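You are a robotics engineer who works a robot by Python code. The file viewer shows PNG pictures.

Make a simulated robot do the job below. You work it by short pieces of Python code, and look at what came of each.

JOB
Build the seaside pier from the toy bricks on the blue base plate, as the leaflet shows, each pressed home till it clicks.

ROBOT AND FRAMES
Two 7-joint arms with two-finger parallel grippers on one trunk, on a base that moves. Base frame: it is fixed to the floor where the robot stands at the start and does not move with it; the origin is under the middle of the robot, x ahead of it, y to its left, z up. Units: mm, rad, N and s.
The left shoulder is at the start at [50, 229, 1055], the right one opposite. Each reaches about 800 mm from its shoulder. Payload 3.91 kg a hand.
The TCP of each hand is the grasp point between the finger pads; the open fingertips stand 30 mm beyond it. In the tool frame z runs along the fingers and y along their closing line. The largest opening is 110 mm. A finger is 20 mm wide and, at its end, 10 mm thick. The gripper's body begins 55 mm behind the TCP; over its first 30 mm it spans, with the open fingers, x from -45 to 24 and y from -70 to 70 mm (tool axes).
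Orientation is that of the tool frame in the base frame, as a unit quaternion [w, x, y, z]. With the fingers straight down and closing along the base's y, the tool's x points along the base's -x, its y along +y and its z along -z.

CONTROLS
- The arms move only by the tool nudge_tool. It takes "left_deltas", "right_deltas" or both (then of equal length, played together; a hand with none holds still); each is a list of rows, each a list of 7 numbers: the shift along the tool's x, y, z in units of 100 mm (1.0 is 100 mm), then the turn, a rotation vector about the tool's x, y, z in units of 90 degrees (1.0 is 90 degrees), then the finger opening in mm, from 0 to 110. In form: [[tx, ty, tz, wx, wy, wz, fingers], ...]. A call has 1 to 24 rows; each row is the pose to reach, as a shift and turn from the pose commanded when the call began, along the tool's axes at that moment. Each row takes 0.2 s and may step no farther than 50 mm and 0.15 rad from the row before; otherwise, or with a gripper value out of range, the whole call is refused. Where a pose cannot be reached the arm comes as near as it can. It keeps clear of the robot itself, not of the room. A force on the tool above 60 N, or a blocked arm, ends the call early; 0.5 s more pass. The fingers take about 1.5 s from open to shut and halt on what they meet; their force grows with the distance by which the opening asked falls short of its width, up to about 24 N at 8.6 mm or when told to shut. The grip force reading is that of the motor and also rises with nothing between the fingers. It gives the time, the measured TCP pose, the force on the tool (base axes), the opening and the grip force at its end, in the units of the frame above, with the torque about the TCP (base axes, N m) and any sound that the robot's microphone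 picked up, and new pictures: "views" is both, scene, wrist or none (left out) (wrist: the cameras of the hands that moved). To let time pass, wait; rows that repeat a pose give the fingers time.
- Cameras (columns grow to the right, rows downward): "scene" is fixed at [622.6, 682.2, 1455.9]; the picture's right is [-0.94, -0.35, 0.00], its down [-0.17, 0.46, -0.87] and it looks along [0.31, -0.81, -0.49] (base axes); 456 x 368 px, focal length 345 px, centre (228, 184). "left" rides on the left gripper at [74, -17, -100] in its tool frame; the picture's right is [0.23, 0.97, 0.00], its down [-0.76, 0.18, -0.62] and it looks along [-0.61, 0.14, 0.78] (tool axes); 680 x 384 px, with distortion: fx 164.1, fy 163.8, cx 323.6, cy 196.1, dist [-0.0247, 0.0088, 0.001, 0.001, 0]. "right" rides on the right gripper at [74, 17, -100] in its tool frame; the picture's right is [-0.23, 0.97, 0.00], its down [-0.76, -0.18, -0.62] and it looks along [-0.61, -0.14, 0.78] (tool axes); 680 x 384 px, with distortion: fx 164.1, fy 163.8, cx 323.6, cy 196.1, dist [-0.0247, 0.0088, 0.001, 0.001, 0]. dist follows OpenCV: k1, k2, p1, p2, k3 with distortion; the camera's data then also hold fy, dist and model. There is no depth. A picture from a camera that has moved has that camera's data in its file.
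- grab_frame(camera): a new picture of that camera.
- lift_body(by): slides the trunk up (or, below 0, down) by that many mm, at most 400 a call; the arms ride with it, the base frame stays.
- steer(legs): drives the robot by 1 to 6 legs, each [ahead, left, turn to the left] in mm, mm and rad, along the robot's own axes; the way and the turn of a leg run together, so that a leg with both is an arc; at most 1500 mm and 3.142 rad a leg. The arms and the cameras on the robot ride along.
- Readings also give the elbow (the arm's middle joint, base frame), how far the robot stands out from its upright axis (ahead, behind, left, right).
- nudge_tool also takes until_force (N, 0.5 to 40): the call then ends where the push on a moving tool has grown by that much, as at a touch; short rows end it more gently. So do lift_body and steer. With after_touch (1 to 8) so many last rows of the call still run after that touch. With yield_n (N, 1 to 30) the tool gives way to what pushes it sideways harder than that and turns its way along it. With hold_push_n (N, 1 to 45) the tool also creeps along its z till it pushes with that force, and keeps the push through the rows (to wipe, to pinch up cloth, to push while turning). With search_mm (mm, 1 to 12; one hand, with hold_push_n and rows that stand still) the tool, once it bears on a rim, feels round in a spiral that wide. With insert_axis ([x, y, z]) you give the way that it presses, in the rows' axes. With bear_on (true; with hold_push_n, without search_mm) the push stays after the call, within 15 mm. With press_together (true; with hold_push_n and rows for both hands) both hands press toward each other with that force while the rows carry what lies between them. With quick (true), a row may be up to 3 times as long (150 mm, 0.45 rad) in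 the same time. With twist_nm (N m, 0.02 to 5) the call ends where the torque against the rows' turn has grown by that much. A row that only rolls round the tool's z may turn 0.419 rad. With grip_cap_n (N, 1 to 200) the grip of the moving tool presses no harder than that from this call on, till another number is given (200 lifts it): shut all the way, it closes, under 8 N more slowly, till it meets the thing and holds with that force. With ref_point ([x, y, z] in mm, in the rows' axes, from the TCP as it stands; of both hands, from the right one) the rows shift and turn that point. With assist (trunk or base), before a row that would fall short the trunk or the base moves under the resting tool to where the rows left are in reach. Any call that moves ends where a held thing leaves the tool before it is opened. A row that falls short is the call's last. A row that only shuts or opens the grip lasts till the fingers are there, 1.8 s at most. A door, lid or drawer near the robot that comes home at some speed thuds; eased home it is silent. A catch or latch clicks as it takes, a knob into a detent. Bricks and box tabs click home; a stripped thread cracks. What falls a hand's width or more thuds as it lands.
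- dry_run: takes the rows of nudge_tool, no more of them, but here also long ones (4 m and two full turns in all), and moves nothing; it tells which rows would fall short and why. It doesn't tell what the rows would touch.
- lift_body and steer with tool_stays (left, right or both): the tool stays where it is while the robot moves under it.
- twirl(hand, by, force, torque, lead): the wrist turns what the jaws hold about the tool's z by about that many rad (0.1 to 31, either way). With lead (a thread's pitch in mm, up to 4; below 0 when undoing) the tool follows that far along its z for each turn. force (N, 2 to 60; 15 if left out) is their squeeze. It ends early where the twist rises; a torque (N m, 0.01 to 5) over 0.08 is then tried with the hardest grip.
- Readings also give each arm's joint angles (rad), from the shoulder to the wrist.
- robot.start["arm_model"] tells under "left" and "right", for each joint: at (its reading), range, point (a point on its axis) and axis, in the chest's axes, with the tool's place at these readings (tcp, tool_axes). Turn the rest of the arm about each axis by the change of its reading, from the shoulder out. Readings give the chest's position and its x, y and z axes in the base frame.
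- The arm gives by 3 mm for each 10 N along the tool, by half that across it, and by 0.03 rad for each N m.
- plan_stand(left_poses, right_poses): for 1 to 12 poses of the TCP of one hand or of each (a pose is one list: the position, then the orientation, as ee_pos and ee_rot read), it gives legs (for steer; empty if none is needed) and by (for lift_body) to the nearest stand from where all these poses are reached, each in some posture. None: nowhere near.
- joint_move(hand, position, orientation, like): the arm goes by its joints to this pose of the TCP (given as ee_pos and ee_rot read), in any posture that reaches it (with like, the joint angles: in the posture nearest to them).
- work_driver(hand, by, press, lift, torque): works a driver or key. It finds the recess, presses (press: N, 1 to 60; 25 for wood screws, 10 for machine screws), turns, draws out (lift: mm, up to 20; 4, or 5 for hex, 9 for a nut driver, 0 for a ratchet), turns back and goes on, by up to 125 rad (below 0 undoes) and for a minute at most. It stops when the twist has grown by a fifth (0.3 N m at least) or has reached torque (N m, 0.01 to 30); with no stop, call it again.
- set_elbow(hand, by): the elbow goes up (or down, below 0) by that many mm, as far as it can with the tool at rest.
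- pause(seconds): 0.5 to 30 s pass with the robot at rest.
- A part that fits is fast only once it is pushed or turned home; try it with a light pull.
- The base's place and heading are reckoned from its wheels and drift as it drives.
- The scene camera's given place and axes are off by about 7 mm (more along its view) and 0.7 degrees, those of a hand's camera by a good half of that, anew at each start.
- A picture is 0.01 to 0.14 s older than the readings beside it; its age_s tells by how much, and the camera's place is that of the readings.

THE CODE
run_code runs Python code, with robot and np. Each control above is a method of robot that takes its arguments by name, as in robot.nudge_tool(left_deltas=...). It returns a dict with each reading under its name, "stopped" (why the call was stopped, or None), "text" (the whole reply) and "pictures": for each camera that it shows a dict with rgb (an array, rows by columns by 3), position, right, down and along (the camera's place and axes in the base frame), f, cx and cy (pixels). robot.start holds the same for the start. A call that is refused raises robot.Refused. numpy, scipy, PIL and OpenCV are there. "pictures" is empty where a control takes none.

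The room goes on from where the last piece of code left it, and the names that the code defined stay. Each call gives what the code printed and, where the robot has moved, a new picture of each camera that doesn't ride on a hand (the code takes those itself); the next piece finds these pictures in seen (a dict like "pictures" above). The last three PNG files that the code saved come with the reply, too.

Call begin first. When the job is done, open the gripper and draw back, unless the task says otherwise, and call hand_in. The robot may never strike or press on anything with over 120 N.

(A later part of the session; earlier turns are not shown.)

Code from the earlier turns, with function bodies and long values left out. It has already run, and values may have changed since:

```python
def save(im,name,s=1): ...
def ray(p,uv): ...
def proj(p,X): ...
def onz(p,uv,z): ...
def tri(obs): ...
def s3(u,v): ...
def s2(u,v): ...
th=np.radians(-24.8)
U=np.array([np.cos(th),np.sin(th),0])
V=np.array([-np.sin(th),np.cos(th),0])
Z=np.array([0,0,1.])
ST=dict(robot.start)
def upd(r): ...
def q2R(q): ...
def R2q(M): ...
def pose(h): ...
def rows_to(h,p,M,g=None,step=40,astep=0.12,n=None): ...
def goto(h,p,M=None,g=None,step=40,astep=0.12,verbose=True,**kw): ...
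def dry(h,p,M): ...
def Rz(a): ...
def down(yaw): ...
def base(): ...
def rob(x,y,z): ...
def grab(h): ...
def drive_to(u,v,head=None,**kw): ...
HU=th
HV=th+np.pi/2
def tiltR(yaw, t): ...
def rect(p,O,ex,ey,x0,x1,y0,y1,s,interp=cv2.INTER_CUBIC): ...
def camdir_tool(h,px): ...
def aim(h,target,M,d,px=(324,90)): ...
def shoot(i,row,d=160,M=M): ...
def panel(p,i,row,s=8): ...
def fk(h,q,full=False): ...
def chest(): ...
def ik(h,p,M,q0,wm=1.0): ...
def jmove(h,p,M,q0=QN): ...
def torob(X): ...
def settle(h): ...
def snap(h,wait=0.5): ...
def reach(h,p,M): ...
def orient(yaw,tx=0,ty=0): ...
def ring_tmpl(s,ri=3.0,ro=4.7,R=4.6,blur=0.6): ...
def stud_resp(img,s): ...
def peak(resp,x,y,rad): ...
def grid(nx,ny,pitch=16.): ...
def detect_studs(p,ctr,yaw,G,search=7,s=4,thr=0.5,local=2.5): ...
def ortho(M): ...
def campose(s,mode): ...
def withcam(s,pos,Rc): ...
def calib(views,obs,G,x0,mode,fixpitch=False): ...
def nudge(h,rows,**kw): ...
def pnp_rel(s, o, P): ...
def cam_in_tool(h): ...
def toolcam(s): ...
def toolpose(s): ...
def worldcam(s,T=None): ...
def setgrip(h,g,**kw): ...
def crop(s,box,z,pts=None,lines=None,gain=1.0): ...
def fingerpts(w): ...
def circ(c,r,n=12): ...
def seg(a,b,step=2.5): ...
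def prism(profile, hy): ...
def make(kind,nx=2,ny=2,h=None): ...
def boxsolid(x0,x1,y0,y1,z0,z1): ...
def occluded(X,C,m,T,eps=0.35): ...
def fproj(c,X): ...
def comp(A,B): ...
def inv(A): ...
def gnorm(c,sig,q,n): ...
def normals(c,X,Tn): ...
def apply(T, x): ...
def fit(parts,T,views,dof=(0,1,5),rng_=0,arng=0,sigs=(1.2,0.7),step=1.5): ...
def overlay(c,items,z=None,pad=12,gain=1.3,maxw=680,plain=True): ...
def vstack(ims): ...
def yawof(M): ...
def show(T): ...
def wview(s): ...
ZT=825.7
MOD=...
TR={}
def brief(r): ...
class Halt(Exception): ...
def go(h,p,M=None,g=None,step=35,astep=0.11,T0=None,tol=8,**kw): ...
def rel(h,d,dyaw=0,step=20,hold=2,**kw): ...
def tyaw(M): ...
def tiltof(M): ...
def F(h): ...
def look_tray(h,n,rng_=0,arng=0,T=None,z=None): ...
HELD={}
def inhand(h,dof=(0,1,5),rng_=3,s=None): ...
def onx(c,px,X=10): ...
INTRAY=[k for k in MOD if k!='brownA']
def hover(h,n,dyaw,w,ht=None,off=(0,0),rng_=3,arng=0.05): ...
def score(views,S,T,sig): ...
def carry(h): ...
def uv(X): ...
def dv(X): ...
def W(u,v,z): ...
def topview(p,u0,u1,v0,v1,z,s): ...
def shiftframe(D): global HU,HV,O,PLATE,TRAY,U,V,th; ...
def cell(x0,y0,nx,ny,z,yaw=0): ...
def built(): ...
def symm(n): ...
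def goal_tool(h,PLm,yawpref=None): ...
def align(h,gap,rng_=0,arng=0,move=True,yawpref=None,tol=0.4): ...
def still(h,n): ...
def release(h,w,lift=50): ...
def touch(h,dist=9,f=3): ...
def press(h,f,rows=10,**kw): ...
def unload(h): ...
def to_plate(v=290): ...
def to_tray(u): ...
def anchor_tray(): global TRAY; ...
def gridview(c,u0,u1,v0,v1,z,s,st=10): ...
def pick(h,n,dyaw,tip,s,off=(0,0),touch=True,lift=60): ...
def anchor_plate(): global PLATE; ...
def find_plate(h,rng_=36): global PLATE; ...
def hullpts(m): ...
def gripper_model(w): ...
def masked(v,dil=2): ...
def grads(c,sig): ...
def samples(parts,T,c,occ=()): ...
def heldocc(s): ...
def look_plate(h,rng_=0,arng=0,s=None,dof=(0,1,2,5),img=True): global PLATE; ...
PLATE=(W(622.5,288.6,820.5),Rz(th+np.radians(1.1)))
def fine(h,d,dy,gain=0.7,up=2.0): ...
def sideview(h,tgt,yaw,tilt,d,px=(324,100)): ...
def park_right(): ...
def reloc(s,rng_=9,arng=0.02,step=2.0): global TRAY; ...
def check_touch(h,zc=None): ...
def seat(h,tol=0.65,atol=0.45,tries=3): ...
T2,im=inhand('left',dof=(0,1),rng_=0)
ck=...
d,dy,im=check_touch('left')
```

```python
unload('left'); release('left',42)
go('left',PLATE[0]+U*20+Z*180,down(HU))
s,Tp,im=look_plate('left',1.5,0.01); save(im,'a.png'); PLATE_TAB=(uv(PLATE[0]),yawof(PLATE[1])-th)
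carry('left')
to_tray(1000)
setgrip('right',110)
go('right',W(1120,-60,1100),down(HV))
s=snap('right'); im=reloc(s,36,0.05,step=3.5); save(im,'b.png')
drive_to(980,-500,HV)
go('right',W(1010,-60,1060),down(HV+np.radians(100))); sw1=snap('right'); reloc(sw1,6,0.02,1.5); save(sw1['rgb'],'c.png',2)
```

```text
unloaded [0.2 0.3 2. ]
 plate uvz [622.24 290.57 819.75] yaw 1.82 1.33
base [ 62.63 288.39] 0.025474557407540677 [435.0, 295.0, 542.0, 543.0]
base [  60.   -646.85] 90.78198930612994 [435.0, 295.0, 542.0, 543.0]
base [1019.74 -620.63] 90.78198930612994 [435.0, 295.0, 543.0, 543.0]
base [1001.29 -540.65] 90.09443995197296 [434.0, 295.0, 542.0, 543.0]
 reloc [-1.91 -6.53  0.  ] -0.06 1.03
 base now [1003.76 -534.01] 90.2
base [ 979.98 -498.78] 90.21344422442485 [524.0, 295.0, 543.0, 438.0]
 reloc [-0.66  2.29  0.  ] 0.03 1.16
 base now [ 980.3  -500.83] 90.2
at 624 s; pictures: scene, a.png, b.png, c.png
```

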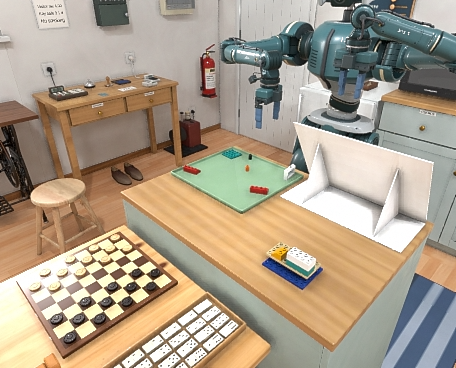

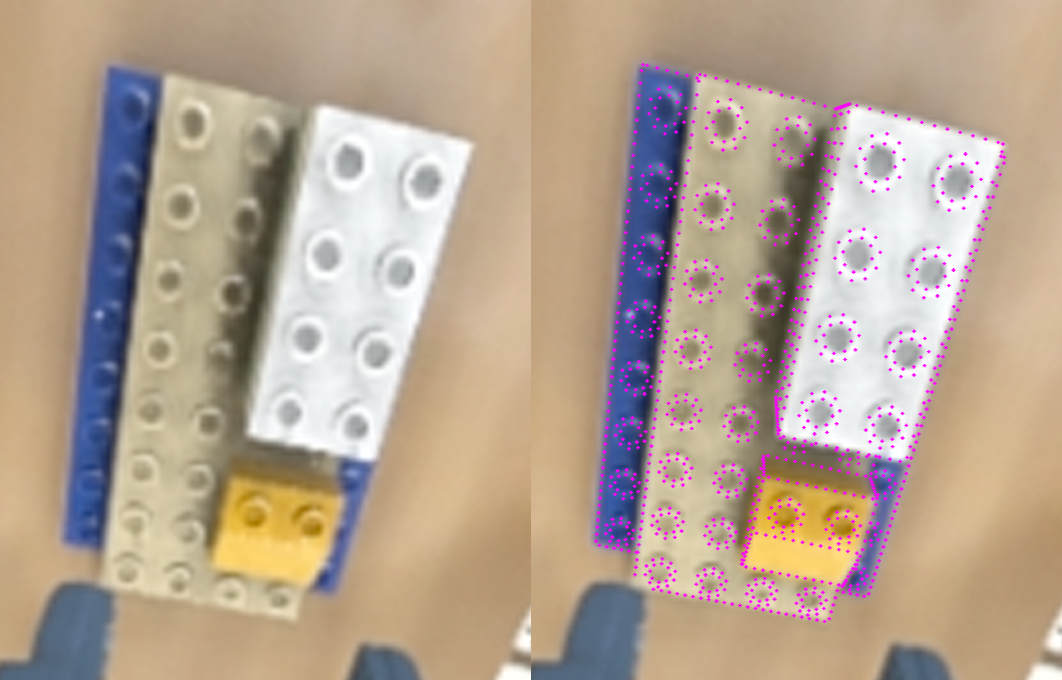

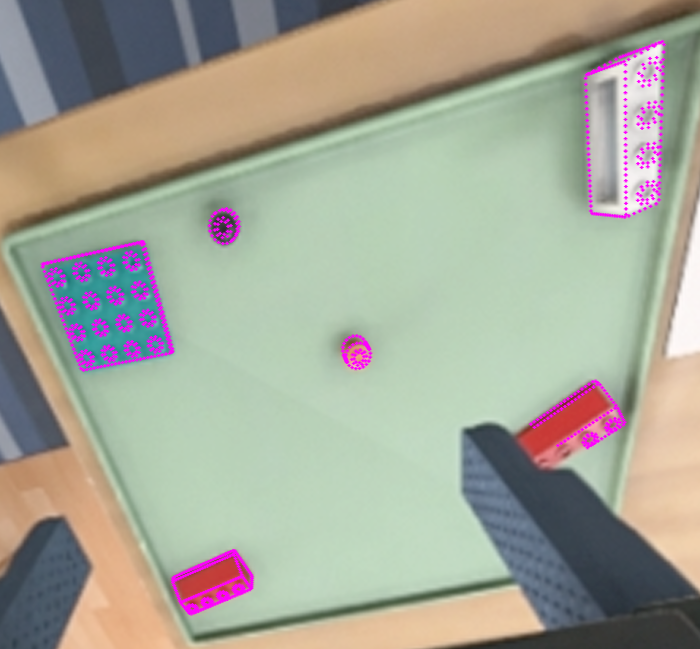

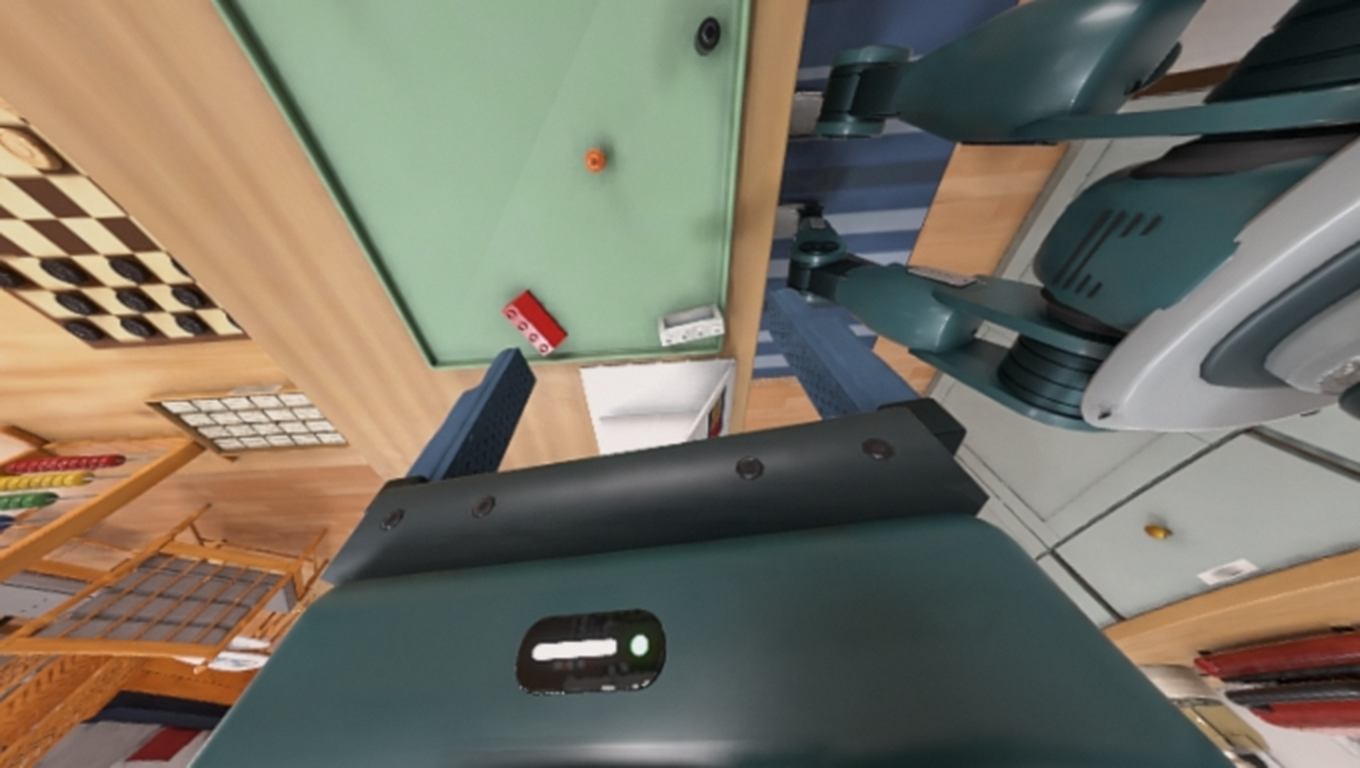

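```python
c=worldcam(sw1)
for q in [(581,368),(735,360)]: print(uv(onz(c,s2(*q),822)))
print(show(TR['window']))
def leafdist(P):
    # distance of points to the leaflet sheet (table frame)
    out=[]
    for X in np.atleast_2d(P):
        x=uv(X); a_=np.array([-158,822.]); b_=np.array([-6,1080.]); t=np.clip((x[1:]-a_)@(b_-a_)/((b_-a_)@(b_-a_)),0,1)
        du=max(0,x[0]-866,440-x[0]); out.append(np.hypot(du,np.linalg.norm(x[1:]-a_-t*(b_-a_))))
    return np.array(out)
def handclear(h,p,M):
    body=np.array([[x,y,z] for x in(-50,-20,30) for y in np.linspace(-75,75,7) for z in(-55,-85,-130)]); 
    c0,C=chest(); q,e,m=ik(h,C.T@(p-c0),C.T@M,np.array(ST[h+'_joint angles'])); J=fk(h,q,True)[2]@C.T+c0
    arm=np.vstack([np.linspace(J[i],J[i+1],8) for i in range(2,6)])
    return 'body %.0f arm axis %.0f ik %.1f margin %.2f'%(leafdist(body@M.T+p).min(),leafdist(arm).min(),e,m)
def wintool(T,tilt,tipz,back=0):
    M=tiltR(yawof(T[1])+np.pi/2,np.radians(tilt)); return T[0]+Z*tipz-M[:,2]*(30+back),M
for tilt in (0,15,25):
    for back in (0,40):
        p,M=wintool(TR['window'],tilt,22,back); print(tilt,back,uv(p),handclear('right',p,M))
p,M=wintool(TR['window'],22,22,60)
go('right',p,M,g=76); s,T,im=look_tray('right','window',3,0.03); save(im,'a.png'); save(s['rgb'],'b.png',2)
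save(np.hstack([gridview(worldcam(s),880,960,-160,-50,ZT,6),gridview(worldcam(s),880,960,-160,-50,ZT+12,6)]),'c.png')
```

```text
[857.03  29.08 822.  ]
[ 860.31 -161.37  822.  ]
uvz [ 922.39 -101.17  825.7 ] yaw 100.87
0 0 [ 922.39 -101.17  877.7 ] body 6 arm axis 74 ik 0.0 margin 0.47
0 40 [ 922.39 -101.17  917.7 ] body 7 arm axis 88 ik 0.0 margin 0.48
15 0 [930.02 -99.7  876.68] body 26 arm axis 105 ik 0.0 margin 0.64
15 40 [940.19 -97.75 915.31] body 32 arm axis 122 ik 0.0 margin 0.69
25 0 [934.85 -98.78 874.89] body 43 arm axis 128 ik 0.0 margin 0.73
25 40 [951.45 -95.59 911.14] body 55 arm axis 148 ik 0.0 margin 0.79
 see window uvz [ 920.05 -102.73  825.7 ] yaw 101.63 1.3
at 626 s; pictures: scene, a.png, b.png, c.png
```

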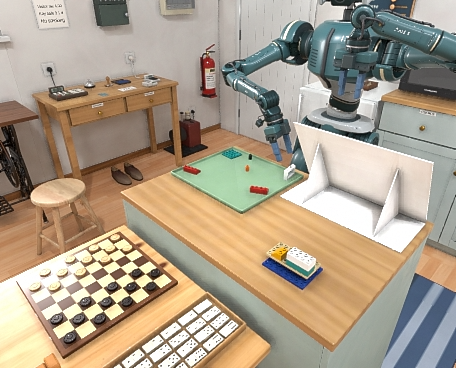

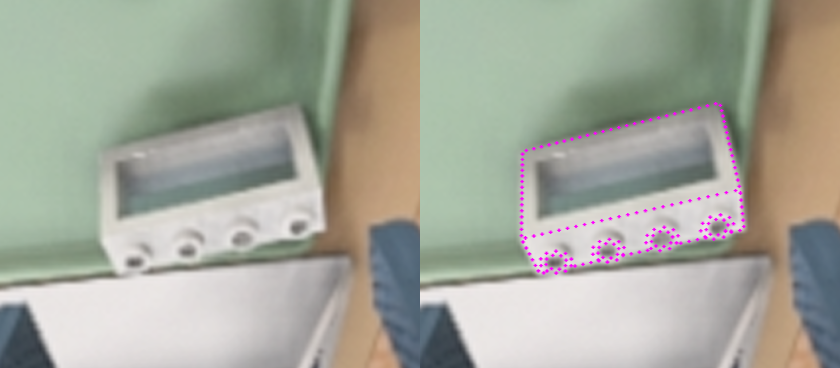

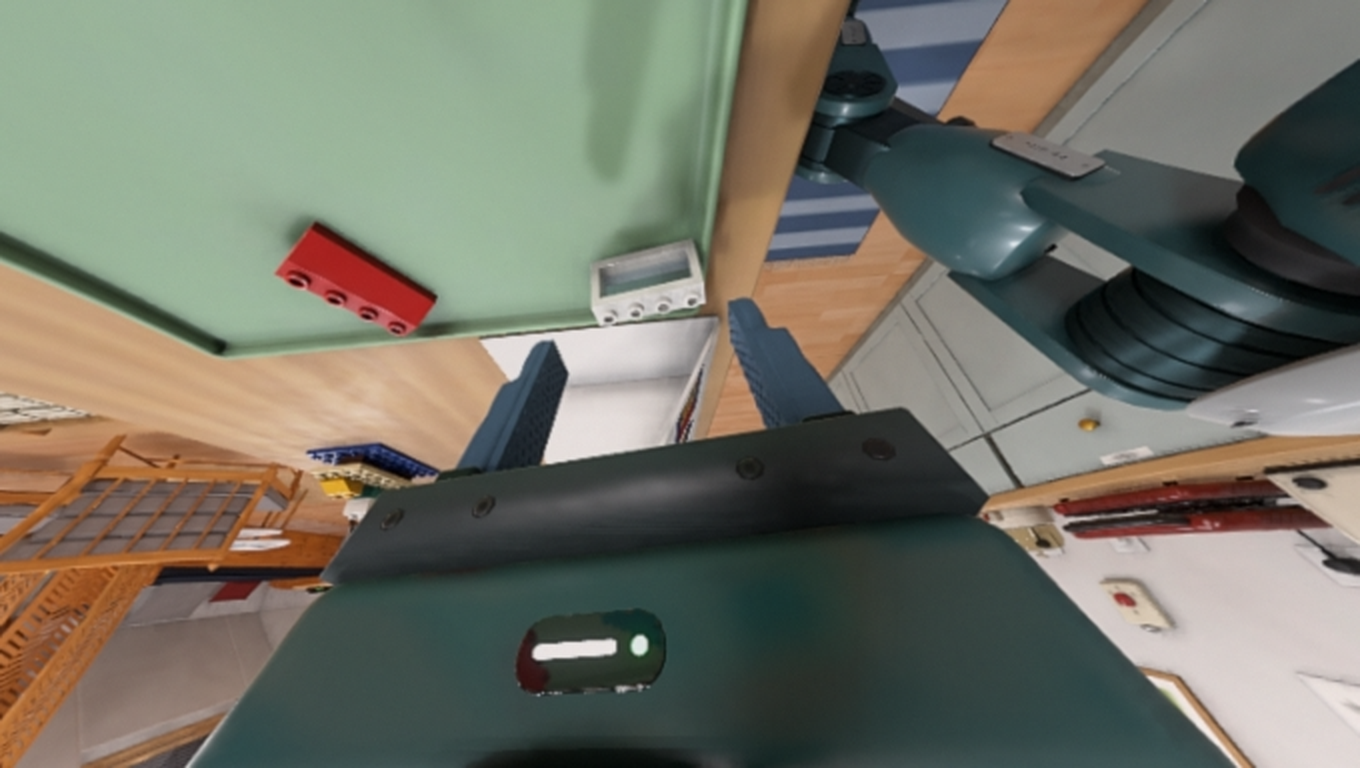

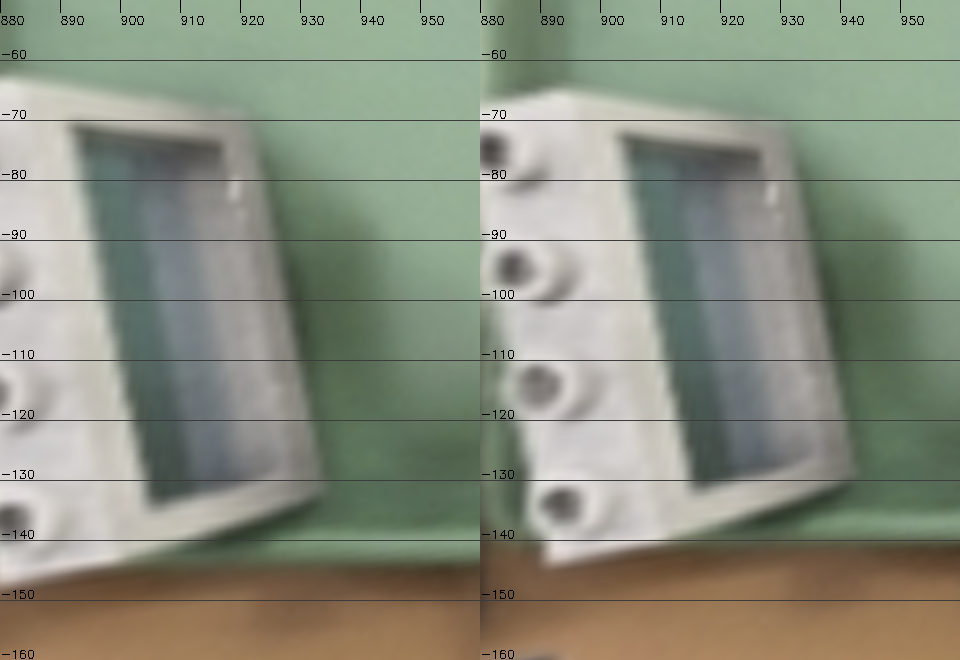

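```python
p,M=wintool(TR['window'],18,22,28); go('right',p,M,T0=toolpose(s),step=15)
s,T,im1=look_tray('right','window',1.5,0.02)
p,M=wintool(TR['window'],18,22,12); go('right',p,M,T0=toolpose(s),step=8,until_force=4)
s,T,im2=look_tray('right','window',0,0)
p,M=wintool(TR['window'],18,22,0); go('right',p,M,T0=toolpose(s),step=4,until_force=4)
s,T,im3=look_tray('right','window',0,0); Tp=toolpose(s); Th=comp(inv(Tp),T); print(Th[0],Th[1])
save(vstack([im1,im3]),'a.png')
```

```text
see window uvz [ 919.83 -103.74  825.7 ] yaw 101.35 1.38
 see window uvz [ 919.24 -102.93  825.7 ] yaw 101.00 1.38
 see window uvz [ 919.19 -104.11  825.7 ] yaw 101.47 1.43
[ 7.16 -0.87 50.22] [[-0.01 -0.95 -0.31]
 [-1.    0.01  0.  ]
 [ 0.    0.31 -0.95]]
at 630 s; pictures: scene, a.png
```

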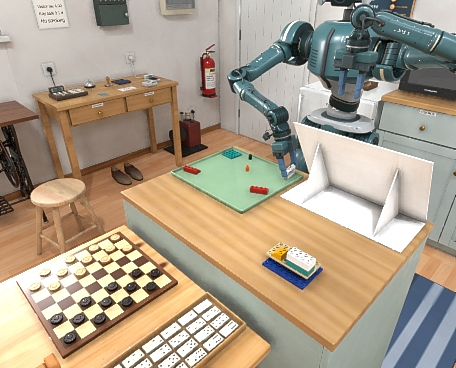

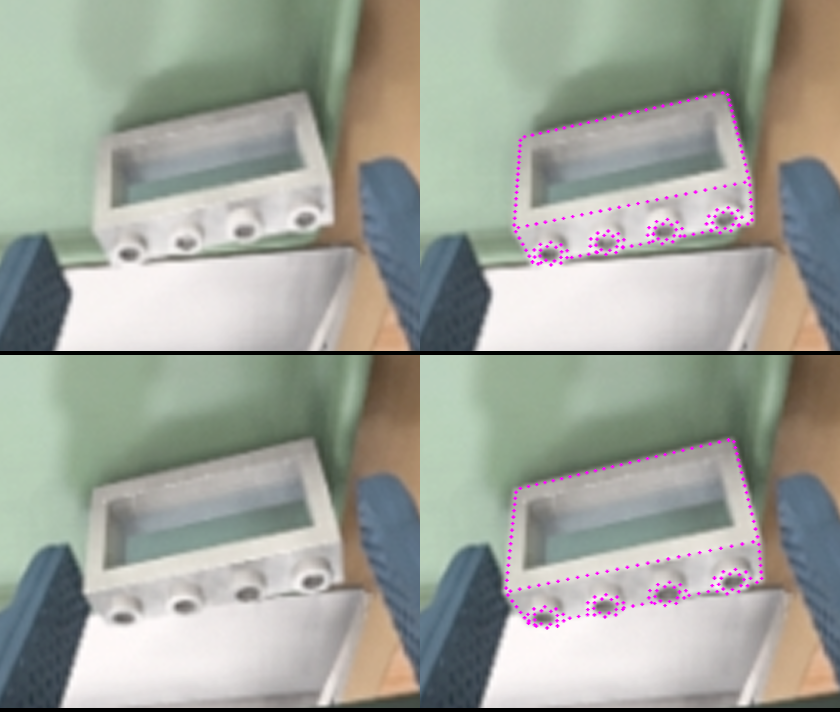

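```python
setgrip('right',0); print(ST['right_grip_width'],ST['right_grasp_force'],F('right'))
HELD['right']=('window',Th); INTRAY.remove('window')
rel('right',Z*30+U*6+V*3,step=8)
T2,im1=inhand('right',dof=(0,1,2,3,4,5),rng_=0)
def setdown(h,u,v,yaw,w,back=45):
    n,Th=HELD[h]; Tg=comp((W(u,v,ZT),Rz(yaw)),inv(Th))
    go(h,Tg[0]+Z*40,Tg[1]); go(h,Tg[0]+Z*5,Tg[1],step=10)
    touch(h,dist=10,f=2.5); TR[n]=comp(toolpose(snap(h,0)),Th); print('  set down',show(TR[n])); TR[n]=(np.r_[TR[n][0][:2],ZT],Rz(yawof(TR[n][1])))
    setgrip(h,w); del HELD[h]; INTRAY.append(n); rel(h,Z*back,step=10)
setdown('right',1060,60,th+np.radians(90),80)
s,T,im2=hover('right','window',np.pi/2,76,ht=70)
save(vstack([im1,im2]),'a.png')
```

```text
62.9 24.7 [-0.7 -0.6 -0.6]
 in hand window [ 8.29 -0.45 49.11] rot [-90.26   0.54 -18.93] 1.47 w 62.9
  >> ["stopped in row 5 (right hand): the force on the tool changed by as much as was asked; the commanded pose now lies on the row's line, as far along as the tool got"]
  set down uvz [1059.64   61.19  825.7 ] yaw 90.20
 see window uvz [1061.18   59.88  825.7 ] yaw 90.43 1.62
at 640 s; pictures: scene, a.png
```

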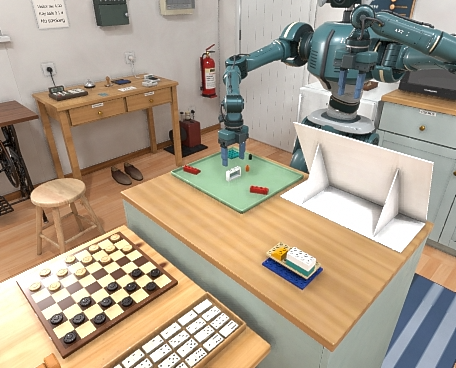

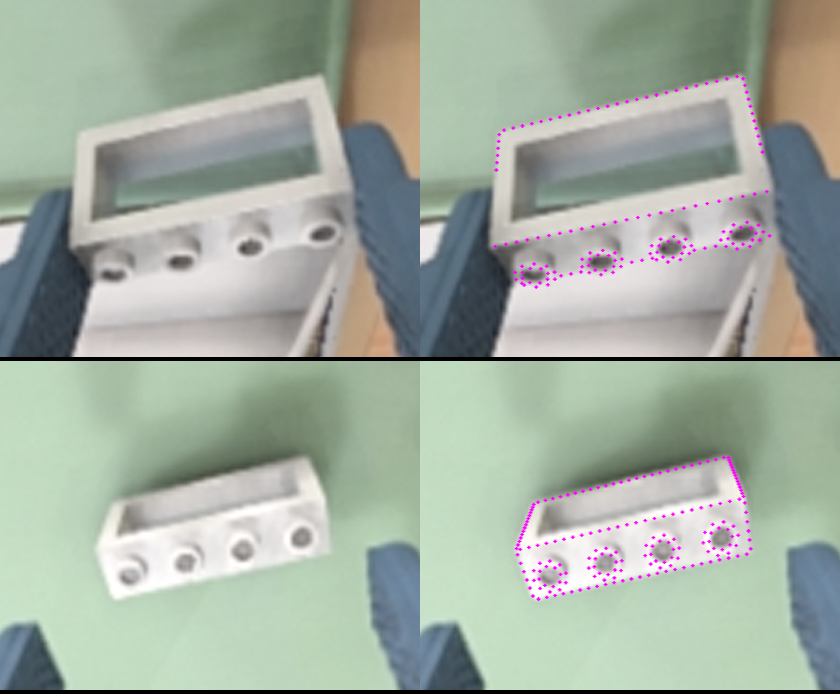

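```python
ims=pick('right','window',np.pi/2,10,s); inhand('right',dof=(0,1,2,3,4,5),rng_=0); save(vstack(ims[1:]),'a.png')
carry('right')
drive_to(1380,-540,HV)
go('left',W(1200,-80,1080),down(HV-np.radians(45)))
s,T,im=hover('left','tplate',0,70,ht=80,rng_=9); save(im,'b.png'); print(ST['left_joint angles'])
save(np.hstack([gridview(worldcam(s),1170,1280,-150,-30,ZT,6),gridview(worldcam(s),1170,1280,-150,-30,ZT+12,6)]),'c.png'); print(uv(worldcam(s)['position']))
```

```text
see window uvz [1060.86   59.78  825.7 ] yaw 90.34 1.35
  corr [0.23 0.18 0.  ] [ 0.1  -0.31]
 see window uvz [1061.7    59.96  825.7 ] yaw 90.18 1.54
  corr [-0.03 -1.55  0.  ] [-0.34  0.01]
  >> ["stopped in row 6 (right hand): the force on the tool changed by as much as was asked; the commanded pose now lies on the row's line, as far along as the tool got"]
  floor at 825.4973275667784 [0.  0.2 0.4]
  grip 63.1 23.8 [0.1 0.4 0. ] tilt [0.33 0.16]
 in hand window [-1.31  0.06 40.  ] rot [-90.   0.   0.] 1.42 w 63.1
 in hand window [-0.82 -0.07 39.23] rot [-90.21   0.42  -0.01] 1.54 w 63.1
base [1379.4  -538.86] 90.35431613199161 [436.0, 295.0, 543.0, 543.0]
 see tplate uvz [1214.32  -84.78  825.7 ] yaw -2.30 1.04
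[1.363, 0.667, -1.667, 1.721, 1.374, -1.379, -0.539]
[1146.94 -100.49 1038.94]
at 664 s; pictures: scene, a.png, b.png, c.png
```

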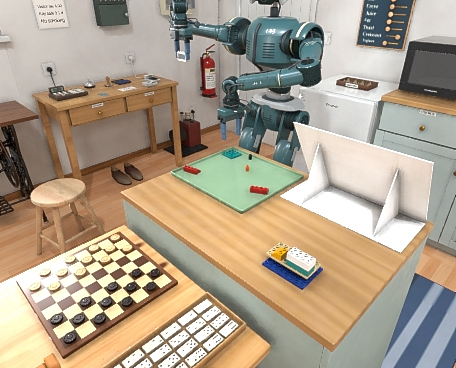

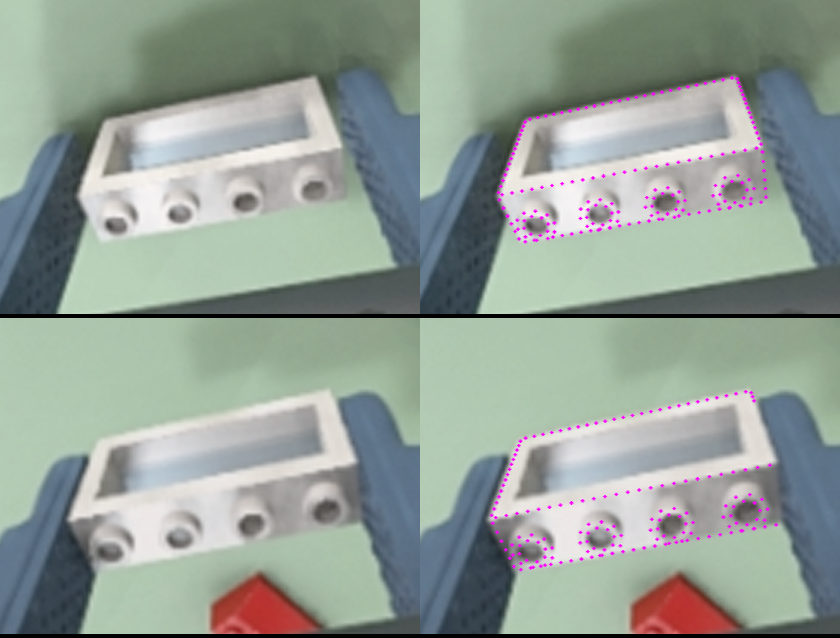

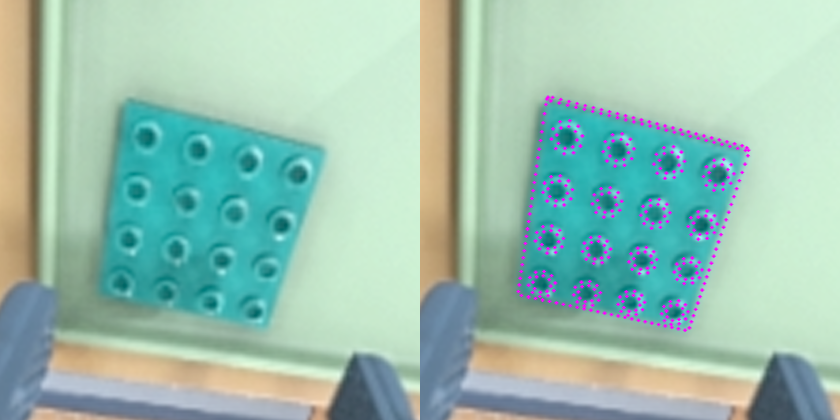

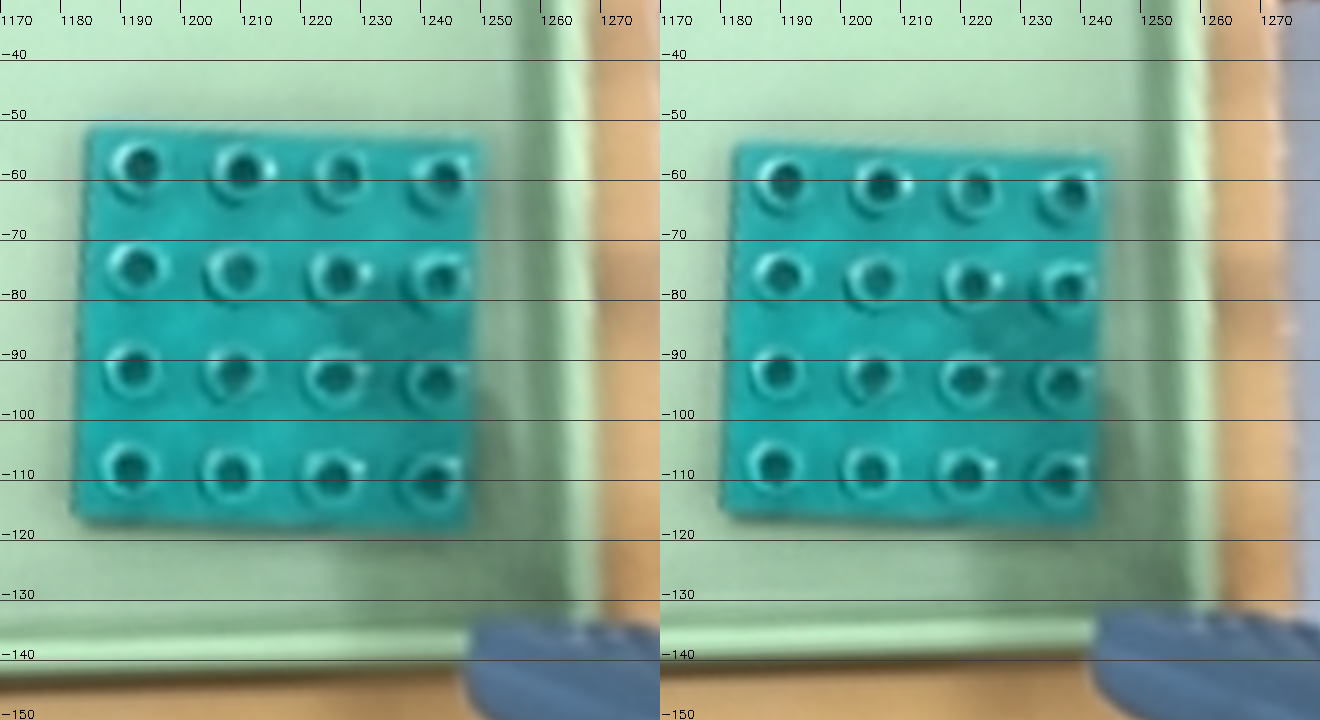

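```python
s,T,im=hover('left','tplate',0,68,ht=40,off=(0,0.4),rng_=1.5)
ims=pick('left','tplate',0,1.2,s,off=(0,0.4)); save(vstack(ims[1:]),'a.png'); inhand('left',dof=(0,1,2,3,4,5),rng_=0);
```

```text
see tplate uvz [1214.85  -84.79  825.7 ] yaw -2.46 1.0
 see tplate uvz [1213.69  -84.51  825.7 ] yaw -2.21 0.95
  corr [ 0.54 -0.47  0.  ] [ 0.05 -0.13]
 see tplate uvz [1213.6   -84.48  825.7 ] yaw -2.37 0.89
  corr [-0.57  0.16  0.  ] [ 0.   -0.06]
  >> ["stopped in row 7 (left hand): the force on the tool changed by as much as was asked; the commanded pose now lies on the row's line, as far along as the tool got"]
  floor at 825.4337286140435 [-0.3  0.6  0.5]
  grip 62.8 24.1 [-0.6 -0.3  0. ] tilt [-0.11 -0.01]
 in hand tplate [-0.13  0.   31.2 ] rot [180.   0.   0.] 1.06 w 62.8
 in hand tplate [-0.48  0.02 31.8 ] rot [-179.66    0.45   -0.6 ] 1.13 w 62.8
at 673 s; pictures: scene, a.png
```

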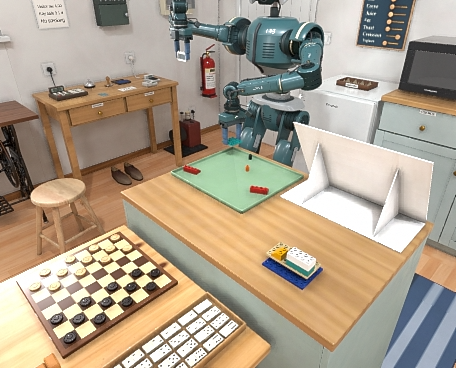

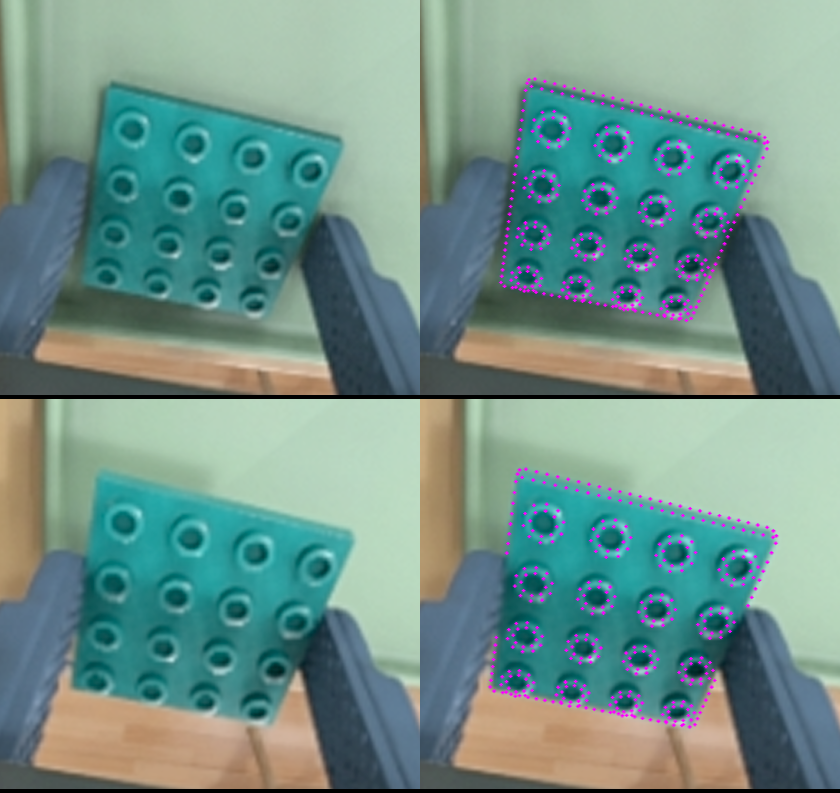

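```python
HELD['right']=('window',(np.array([-0.9,0,39.2]),HELD['right'][1][1]))
carry('left')
to_plate()
go('right',W(570,210,1130),down(HU))
im=find_plate('right'); save(im,'a.png')
drive_to(110,290,HU)
M=down(HU+np.pi/2); p=PLATE[0]-U*32-V*24+Z*170; print(handclear('right',p,M),handclear('right',p-Z*100,M))
go('right',p,M)
T2,_=inhand('right',dof=(0,1),rng_=0); HELD['right']=('window',T2)
align('right',45,7.5,0.02); im=align('right',10,1.5); save(im,'c.png'); align('right',2); align('right',2)
touch('right'); d,dy,im=seat('right'); save(im,'b.png'); print(uv(ST['right_elbow']),ST['right_joint angles'])
```

```text
base [1377.74 -616.83] 90.64079502955703 [437.0, 295.0, 542.0, 543.0]
base [  50.89 -604.89] -1.548114206992442 [436.0, 295.0, 542.0, 543.0]
base [ 60.42 284.16] 0.6864211940177672 [437.0, 295.0, 542.0, 543.0]
 found [-40.     4.61   0.  ] 2.51 1.13
 base now [100.44 302.39] -1.8
base [109.98 293.92] -0.21737154395275465 [552.0, 295.0, 542.0, 397.0]
body 243 arm axis 145 ik 0.0 margin 0.58 body 250 arm axis 69 ik 0.0 margin 0.64
 in hand window [-0.87  0.04 39.2 ] rot [-90.   0.   0.] 0.99 w 63.1
 plate uvz [624.5  293.81 821.5 ] yaw 2.34 1.01
  to goal: du dv dz [  2.68  -1.55 -96.9 ] dyaw 1.97 tilt [-0.28  0.06] F [-0.7 -0.2  0.6]
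 plate uvz [623.41 293.82 821.2 ] yaw 2.44 1.02
  to goal: du dv dz [ -0.8    1.05 -50.45] dyaw 0.58 tilt [ 0.11 -0.05] F [-0.2 -0.3 -0.2]
 plate uvz [622.37 293.24 822.72] yaw 2.53 1.03
  to goal: du dv dz [ -0.63   0.1  -12.68] dyaw 0.10 tilt [0.05 0.04] F [-0.3 -0.6 -0.5]
 plate uvz [622.29 293.74 822.83] yaw 2.59 0.85
  to goal: du dv dz [ 0.75  0.01 -6.31] dyaw -0.42 tilt [ 0.06 -0.01] F [-0.2  0.  -0.5]
  >> ["stopped in row 8 (right hand): the force on the tool changed by as much as was asked; the commanded pose now lies on the row's line, as far along as the tool got"]
 plate uvz [623.12 293.65 822.93] yaw 2.75 0.84
  at touch raw [-0.47 -0.36 -2.01] -> [-0.16  1.   -4.1 ] dyaw 0.30 tilt [ 0.07 -0.02] F [-0.2 -0.5 -0.1]
  >> ["stopped in row 5 (right hand): the force on the tool changed by as much as was asked; the commanded pose now lies on the row's line, as far along as the tool got"]
 plate uvz [623.29 292.71 822.86] yaw 2.88 0.9
  at touch raw [ 0.46  0.25 -3.37] -> [ 0.46  0.25 -3.37] dyaw 0.41 tilt [ 0.1 -0. ] F [-0.7 -0.5  0.5]
[ 459.04   10.49 1167.9 ] [1.307, 0.236, -1.723, 1.342, 1.36, -1.309, -0.459]
at 721 s; pictures: scene, a.png, c.png, b.png
```

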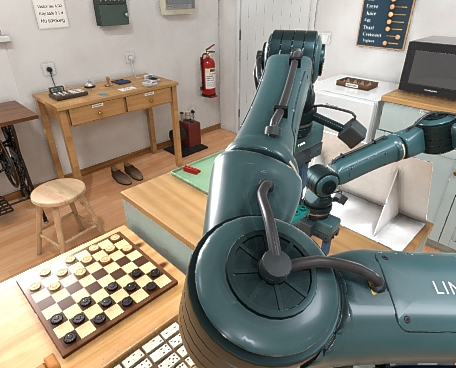

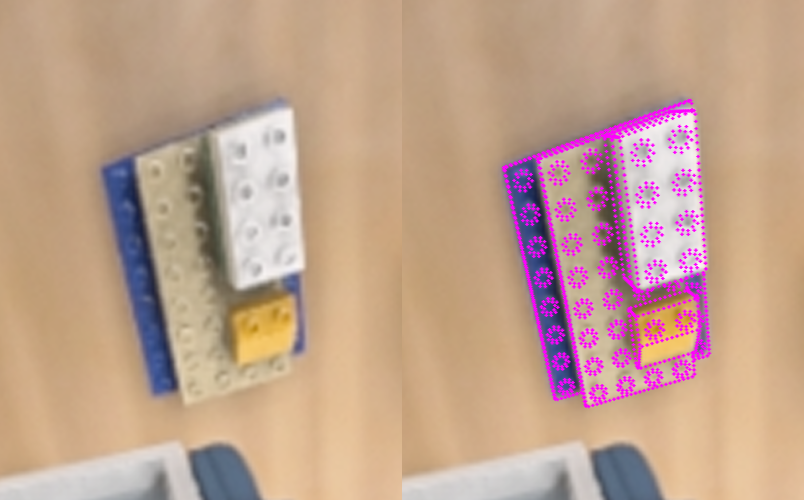

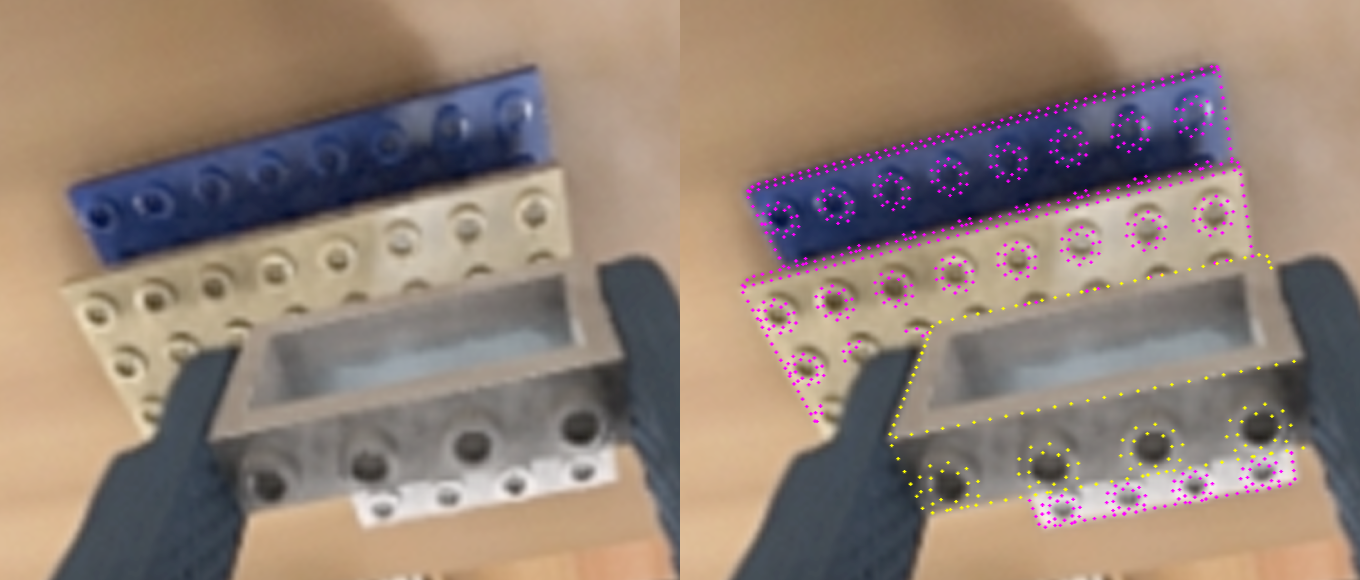

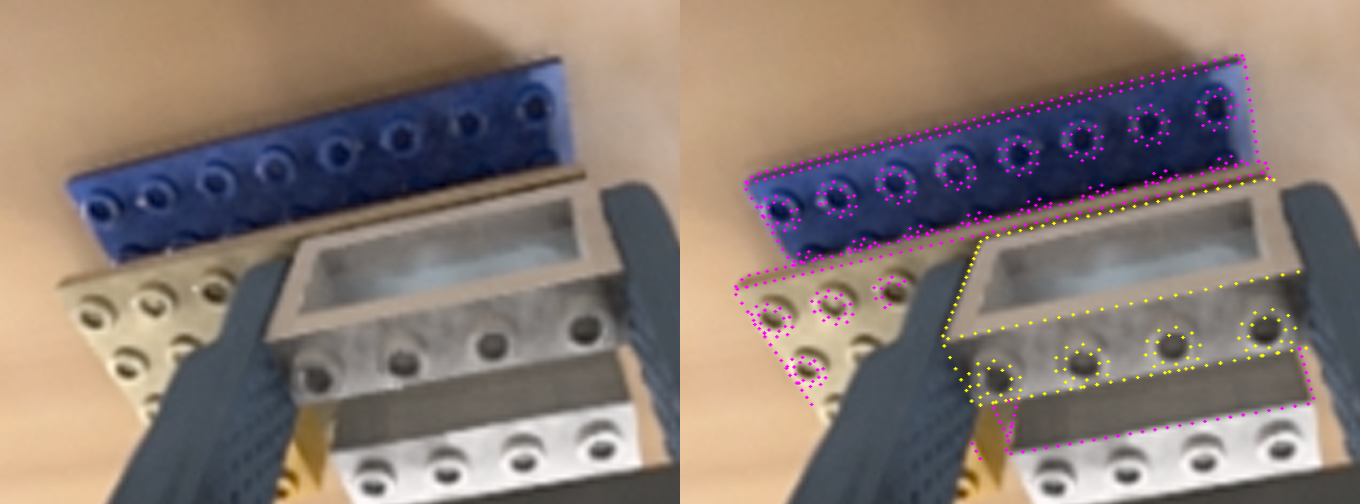

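```python
def ramp(h,fs,rows=7):
    for f in fs:
        ck=press(h,f,rows=rows); d,dy,im=check_touch(h)
        if ck: break
    return ck,im
ck,im=ramp('right',(10,13,16)); save(im,'a.png'); print(ck)
```

```text
pressed 10 dz -0.7 F [-1.7 -1.9  7.8] mean [-2.11, -1.31, 9.1] tq [-0.06, 0.06, 0.03] w 63.1
 plate uvz [623.86 293.39 822.78] yaw 2.90 0.85
  at touch raw [ 0.71  0.27 -2.92] -> [ 0.71  0.27 -2.92] dyaw 0.46 tilt [ 0.15 -0.11] F [-1.7 -1.9  7.8]
  >> ['heard: click']
  pressed 13 dz -2.7 F [-2.5 -0.7 12. ] mean [-2.66, -1.21, 10.8] tq [0.11, 0.17, 0.03] w 63.1
 plate uvz [622.45 292.7  823.2 ] yaw 2.84 0.78
  at touch raw [ 0.43  0.14 -0.17] -> [ 0.43  0.14 -0.17] dyaw 0.43 tilt [ 0.15 -0.14] F [-2.5 -0.7 12. ]
True
at 724 s; pictures: scene, a.png
```

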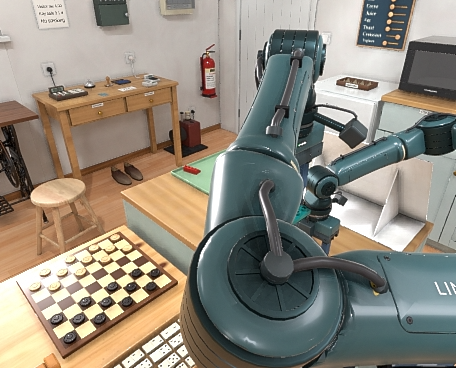

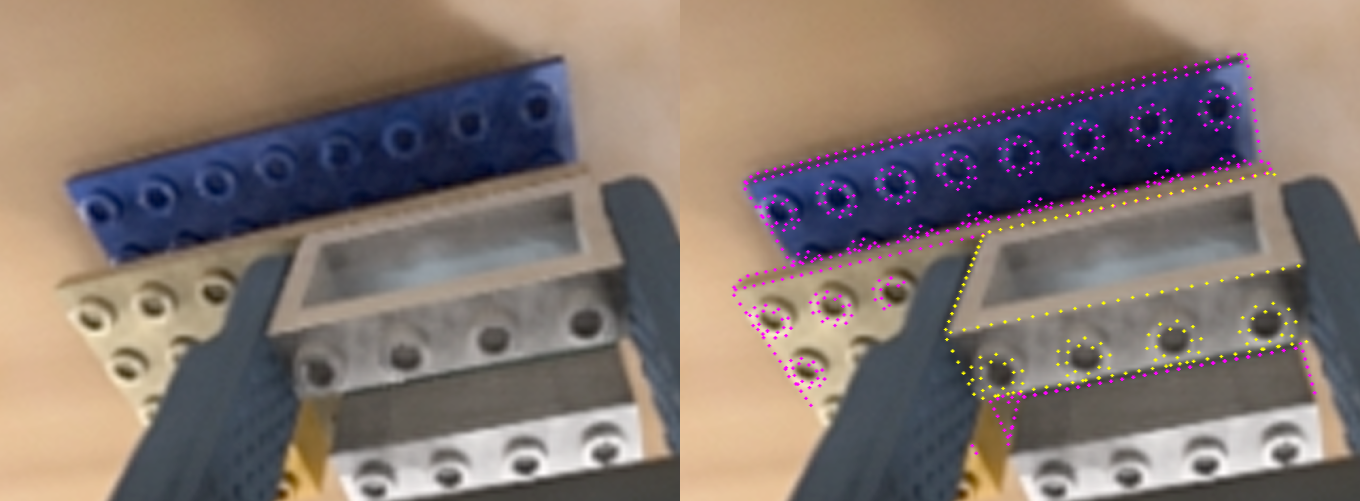

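```python
unload('right'); release('right',74,lift=60)
go('right',PLATE[0]+U*0+V*10+Z*190,down(HU+np.pi/2))
s,Tp,im=look_plate('right',1.5,0.01); save(im,'a.png')
park_right()
go('left',W(570,380,1090),down(HU))
go('left',PLATE[0]+U*20+V*70+Z*180,down(HU))
T2,im=inhand('left',dof=(0,1),rng_=0); HELD['left']=('tplate',T2)
im=align('left',25,3,0.02); save(im,'c.png'); align('left',4,1.5); align('left',2)
touch('left'); d,dy,im=seat('left'); save(im,'b.png')
```

```text
unloaded [-0.2  0.   2.7]
 plate uvz [625.69 292.35 821.38] yaw 2.55 1.15
 in hand tplate [-0.21 -0.05 31.2 ] rot [180.   0.   0.] 1.26 w 62.8
 plate uvz [623.74 291.32 819.66] yaw 2.45 1.45
  to goal: du dv dz [-55.97 -72.95 -81.51] dyaw 2.68 tilt [-0.19 -0.01] F [-0.2  0.1 -0.5]
 plate uvz [623.75 292.33 819.73] yaw 2.00 1.16
  to goal: du dv dz [  0.41   2.25 -27.87] dyaw -0.36 tilt [-0.05  0.03] F [ 0.5  0.  -0.4]
 plate uvz [624.23 291.48 817.56] yaw 2.11 1.22
  to goal: du dv dz [-0.36 -0.64 -8.93] dyaw -0.21 tilt [-0.16  0.07] F [ 0.8  0.5 -0.6]
  >> ["stopped in row 4 (left hand): the force on the tool changed by as much as was asked; the commanded pose now lies on the row's line, as far along as the tool got"]
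 plate uvz [623.87 291.3  818.66] yaw 1.55 1.3
  at touch raw [ 0.48  0.04 -5.31] -> [-0.21 -0.15 -4.1 ] dyaw -0.27 tilt [ 0.17 -0.22] F [0.6 0.8 0.2]
at 745 s; pictures: scene, a.png, c.png, b.png
```

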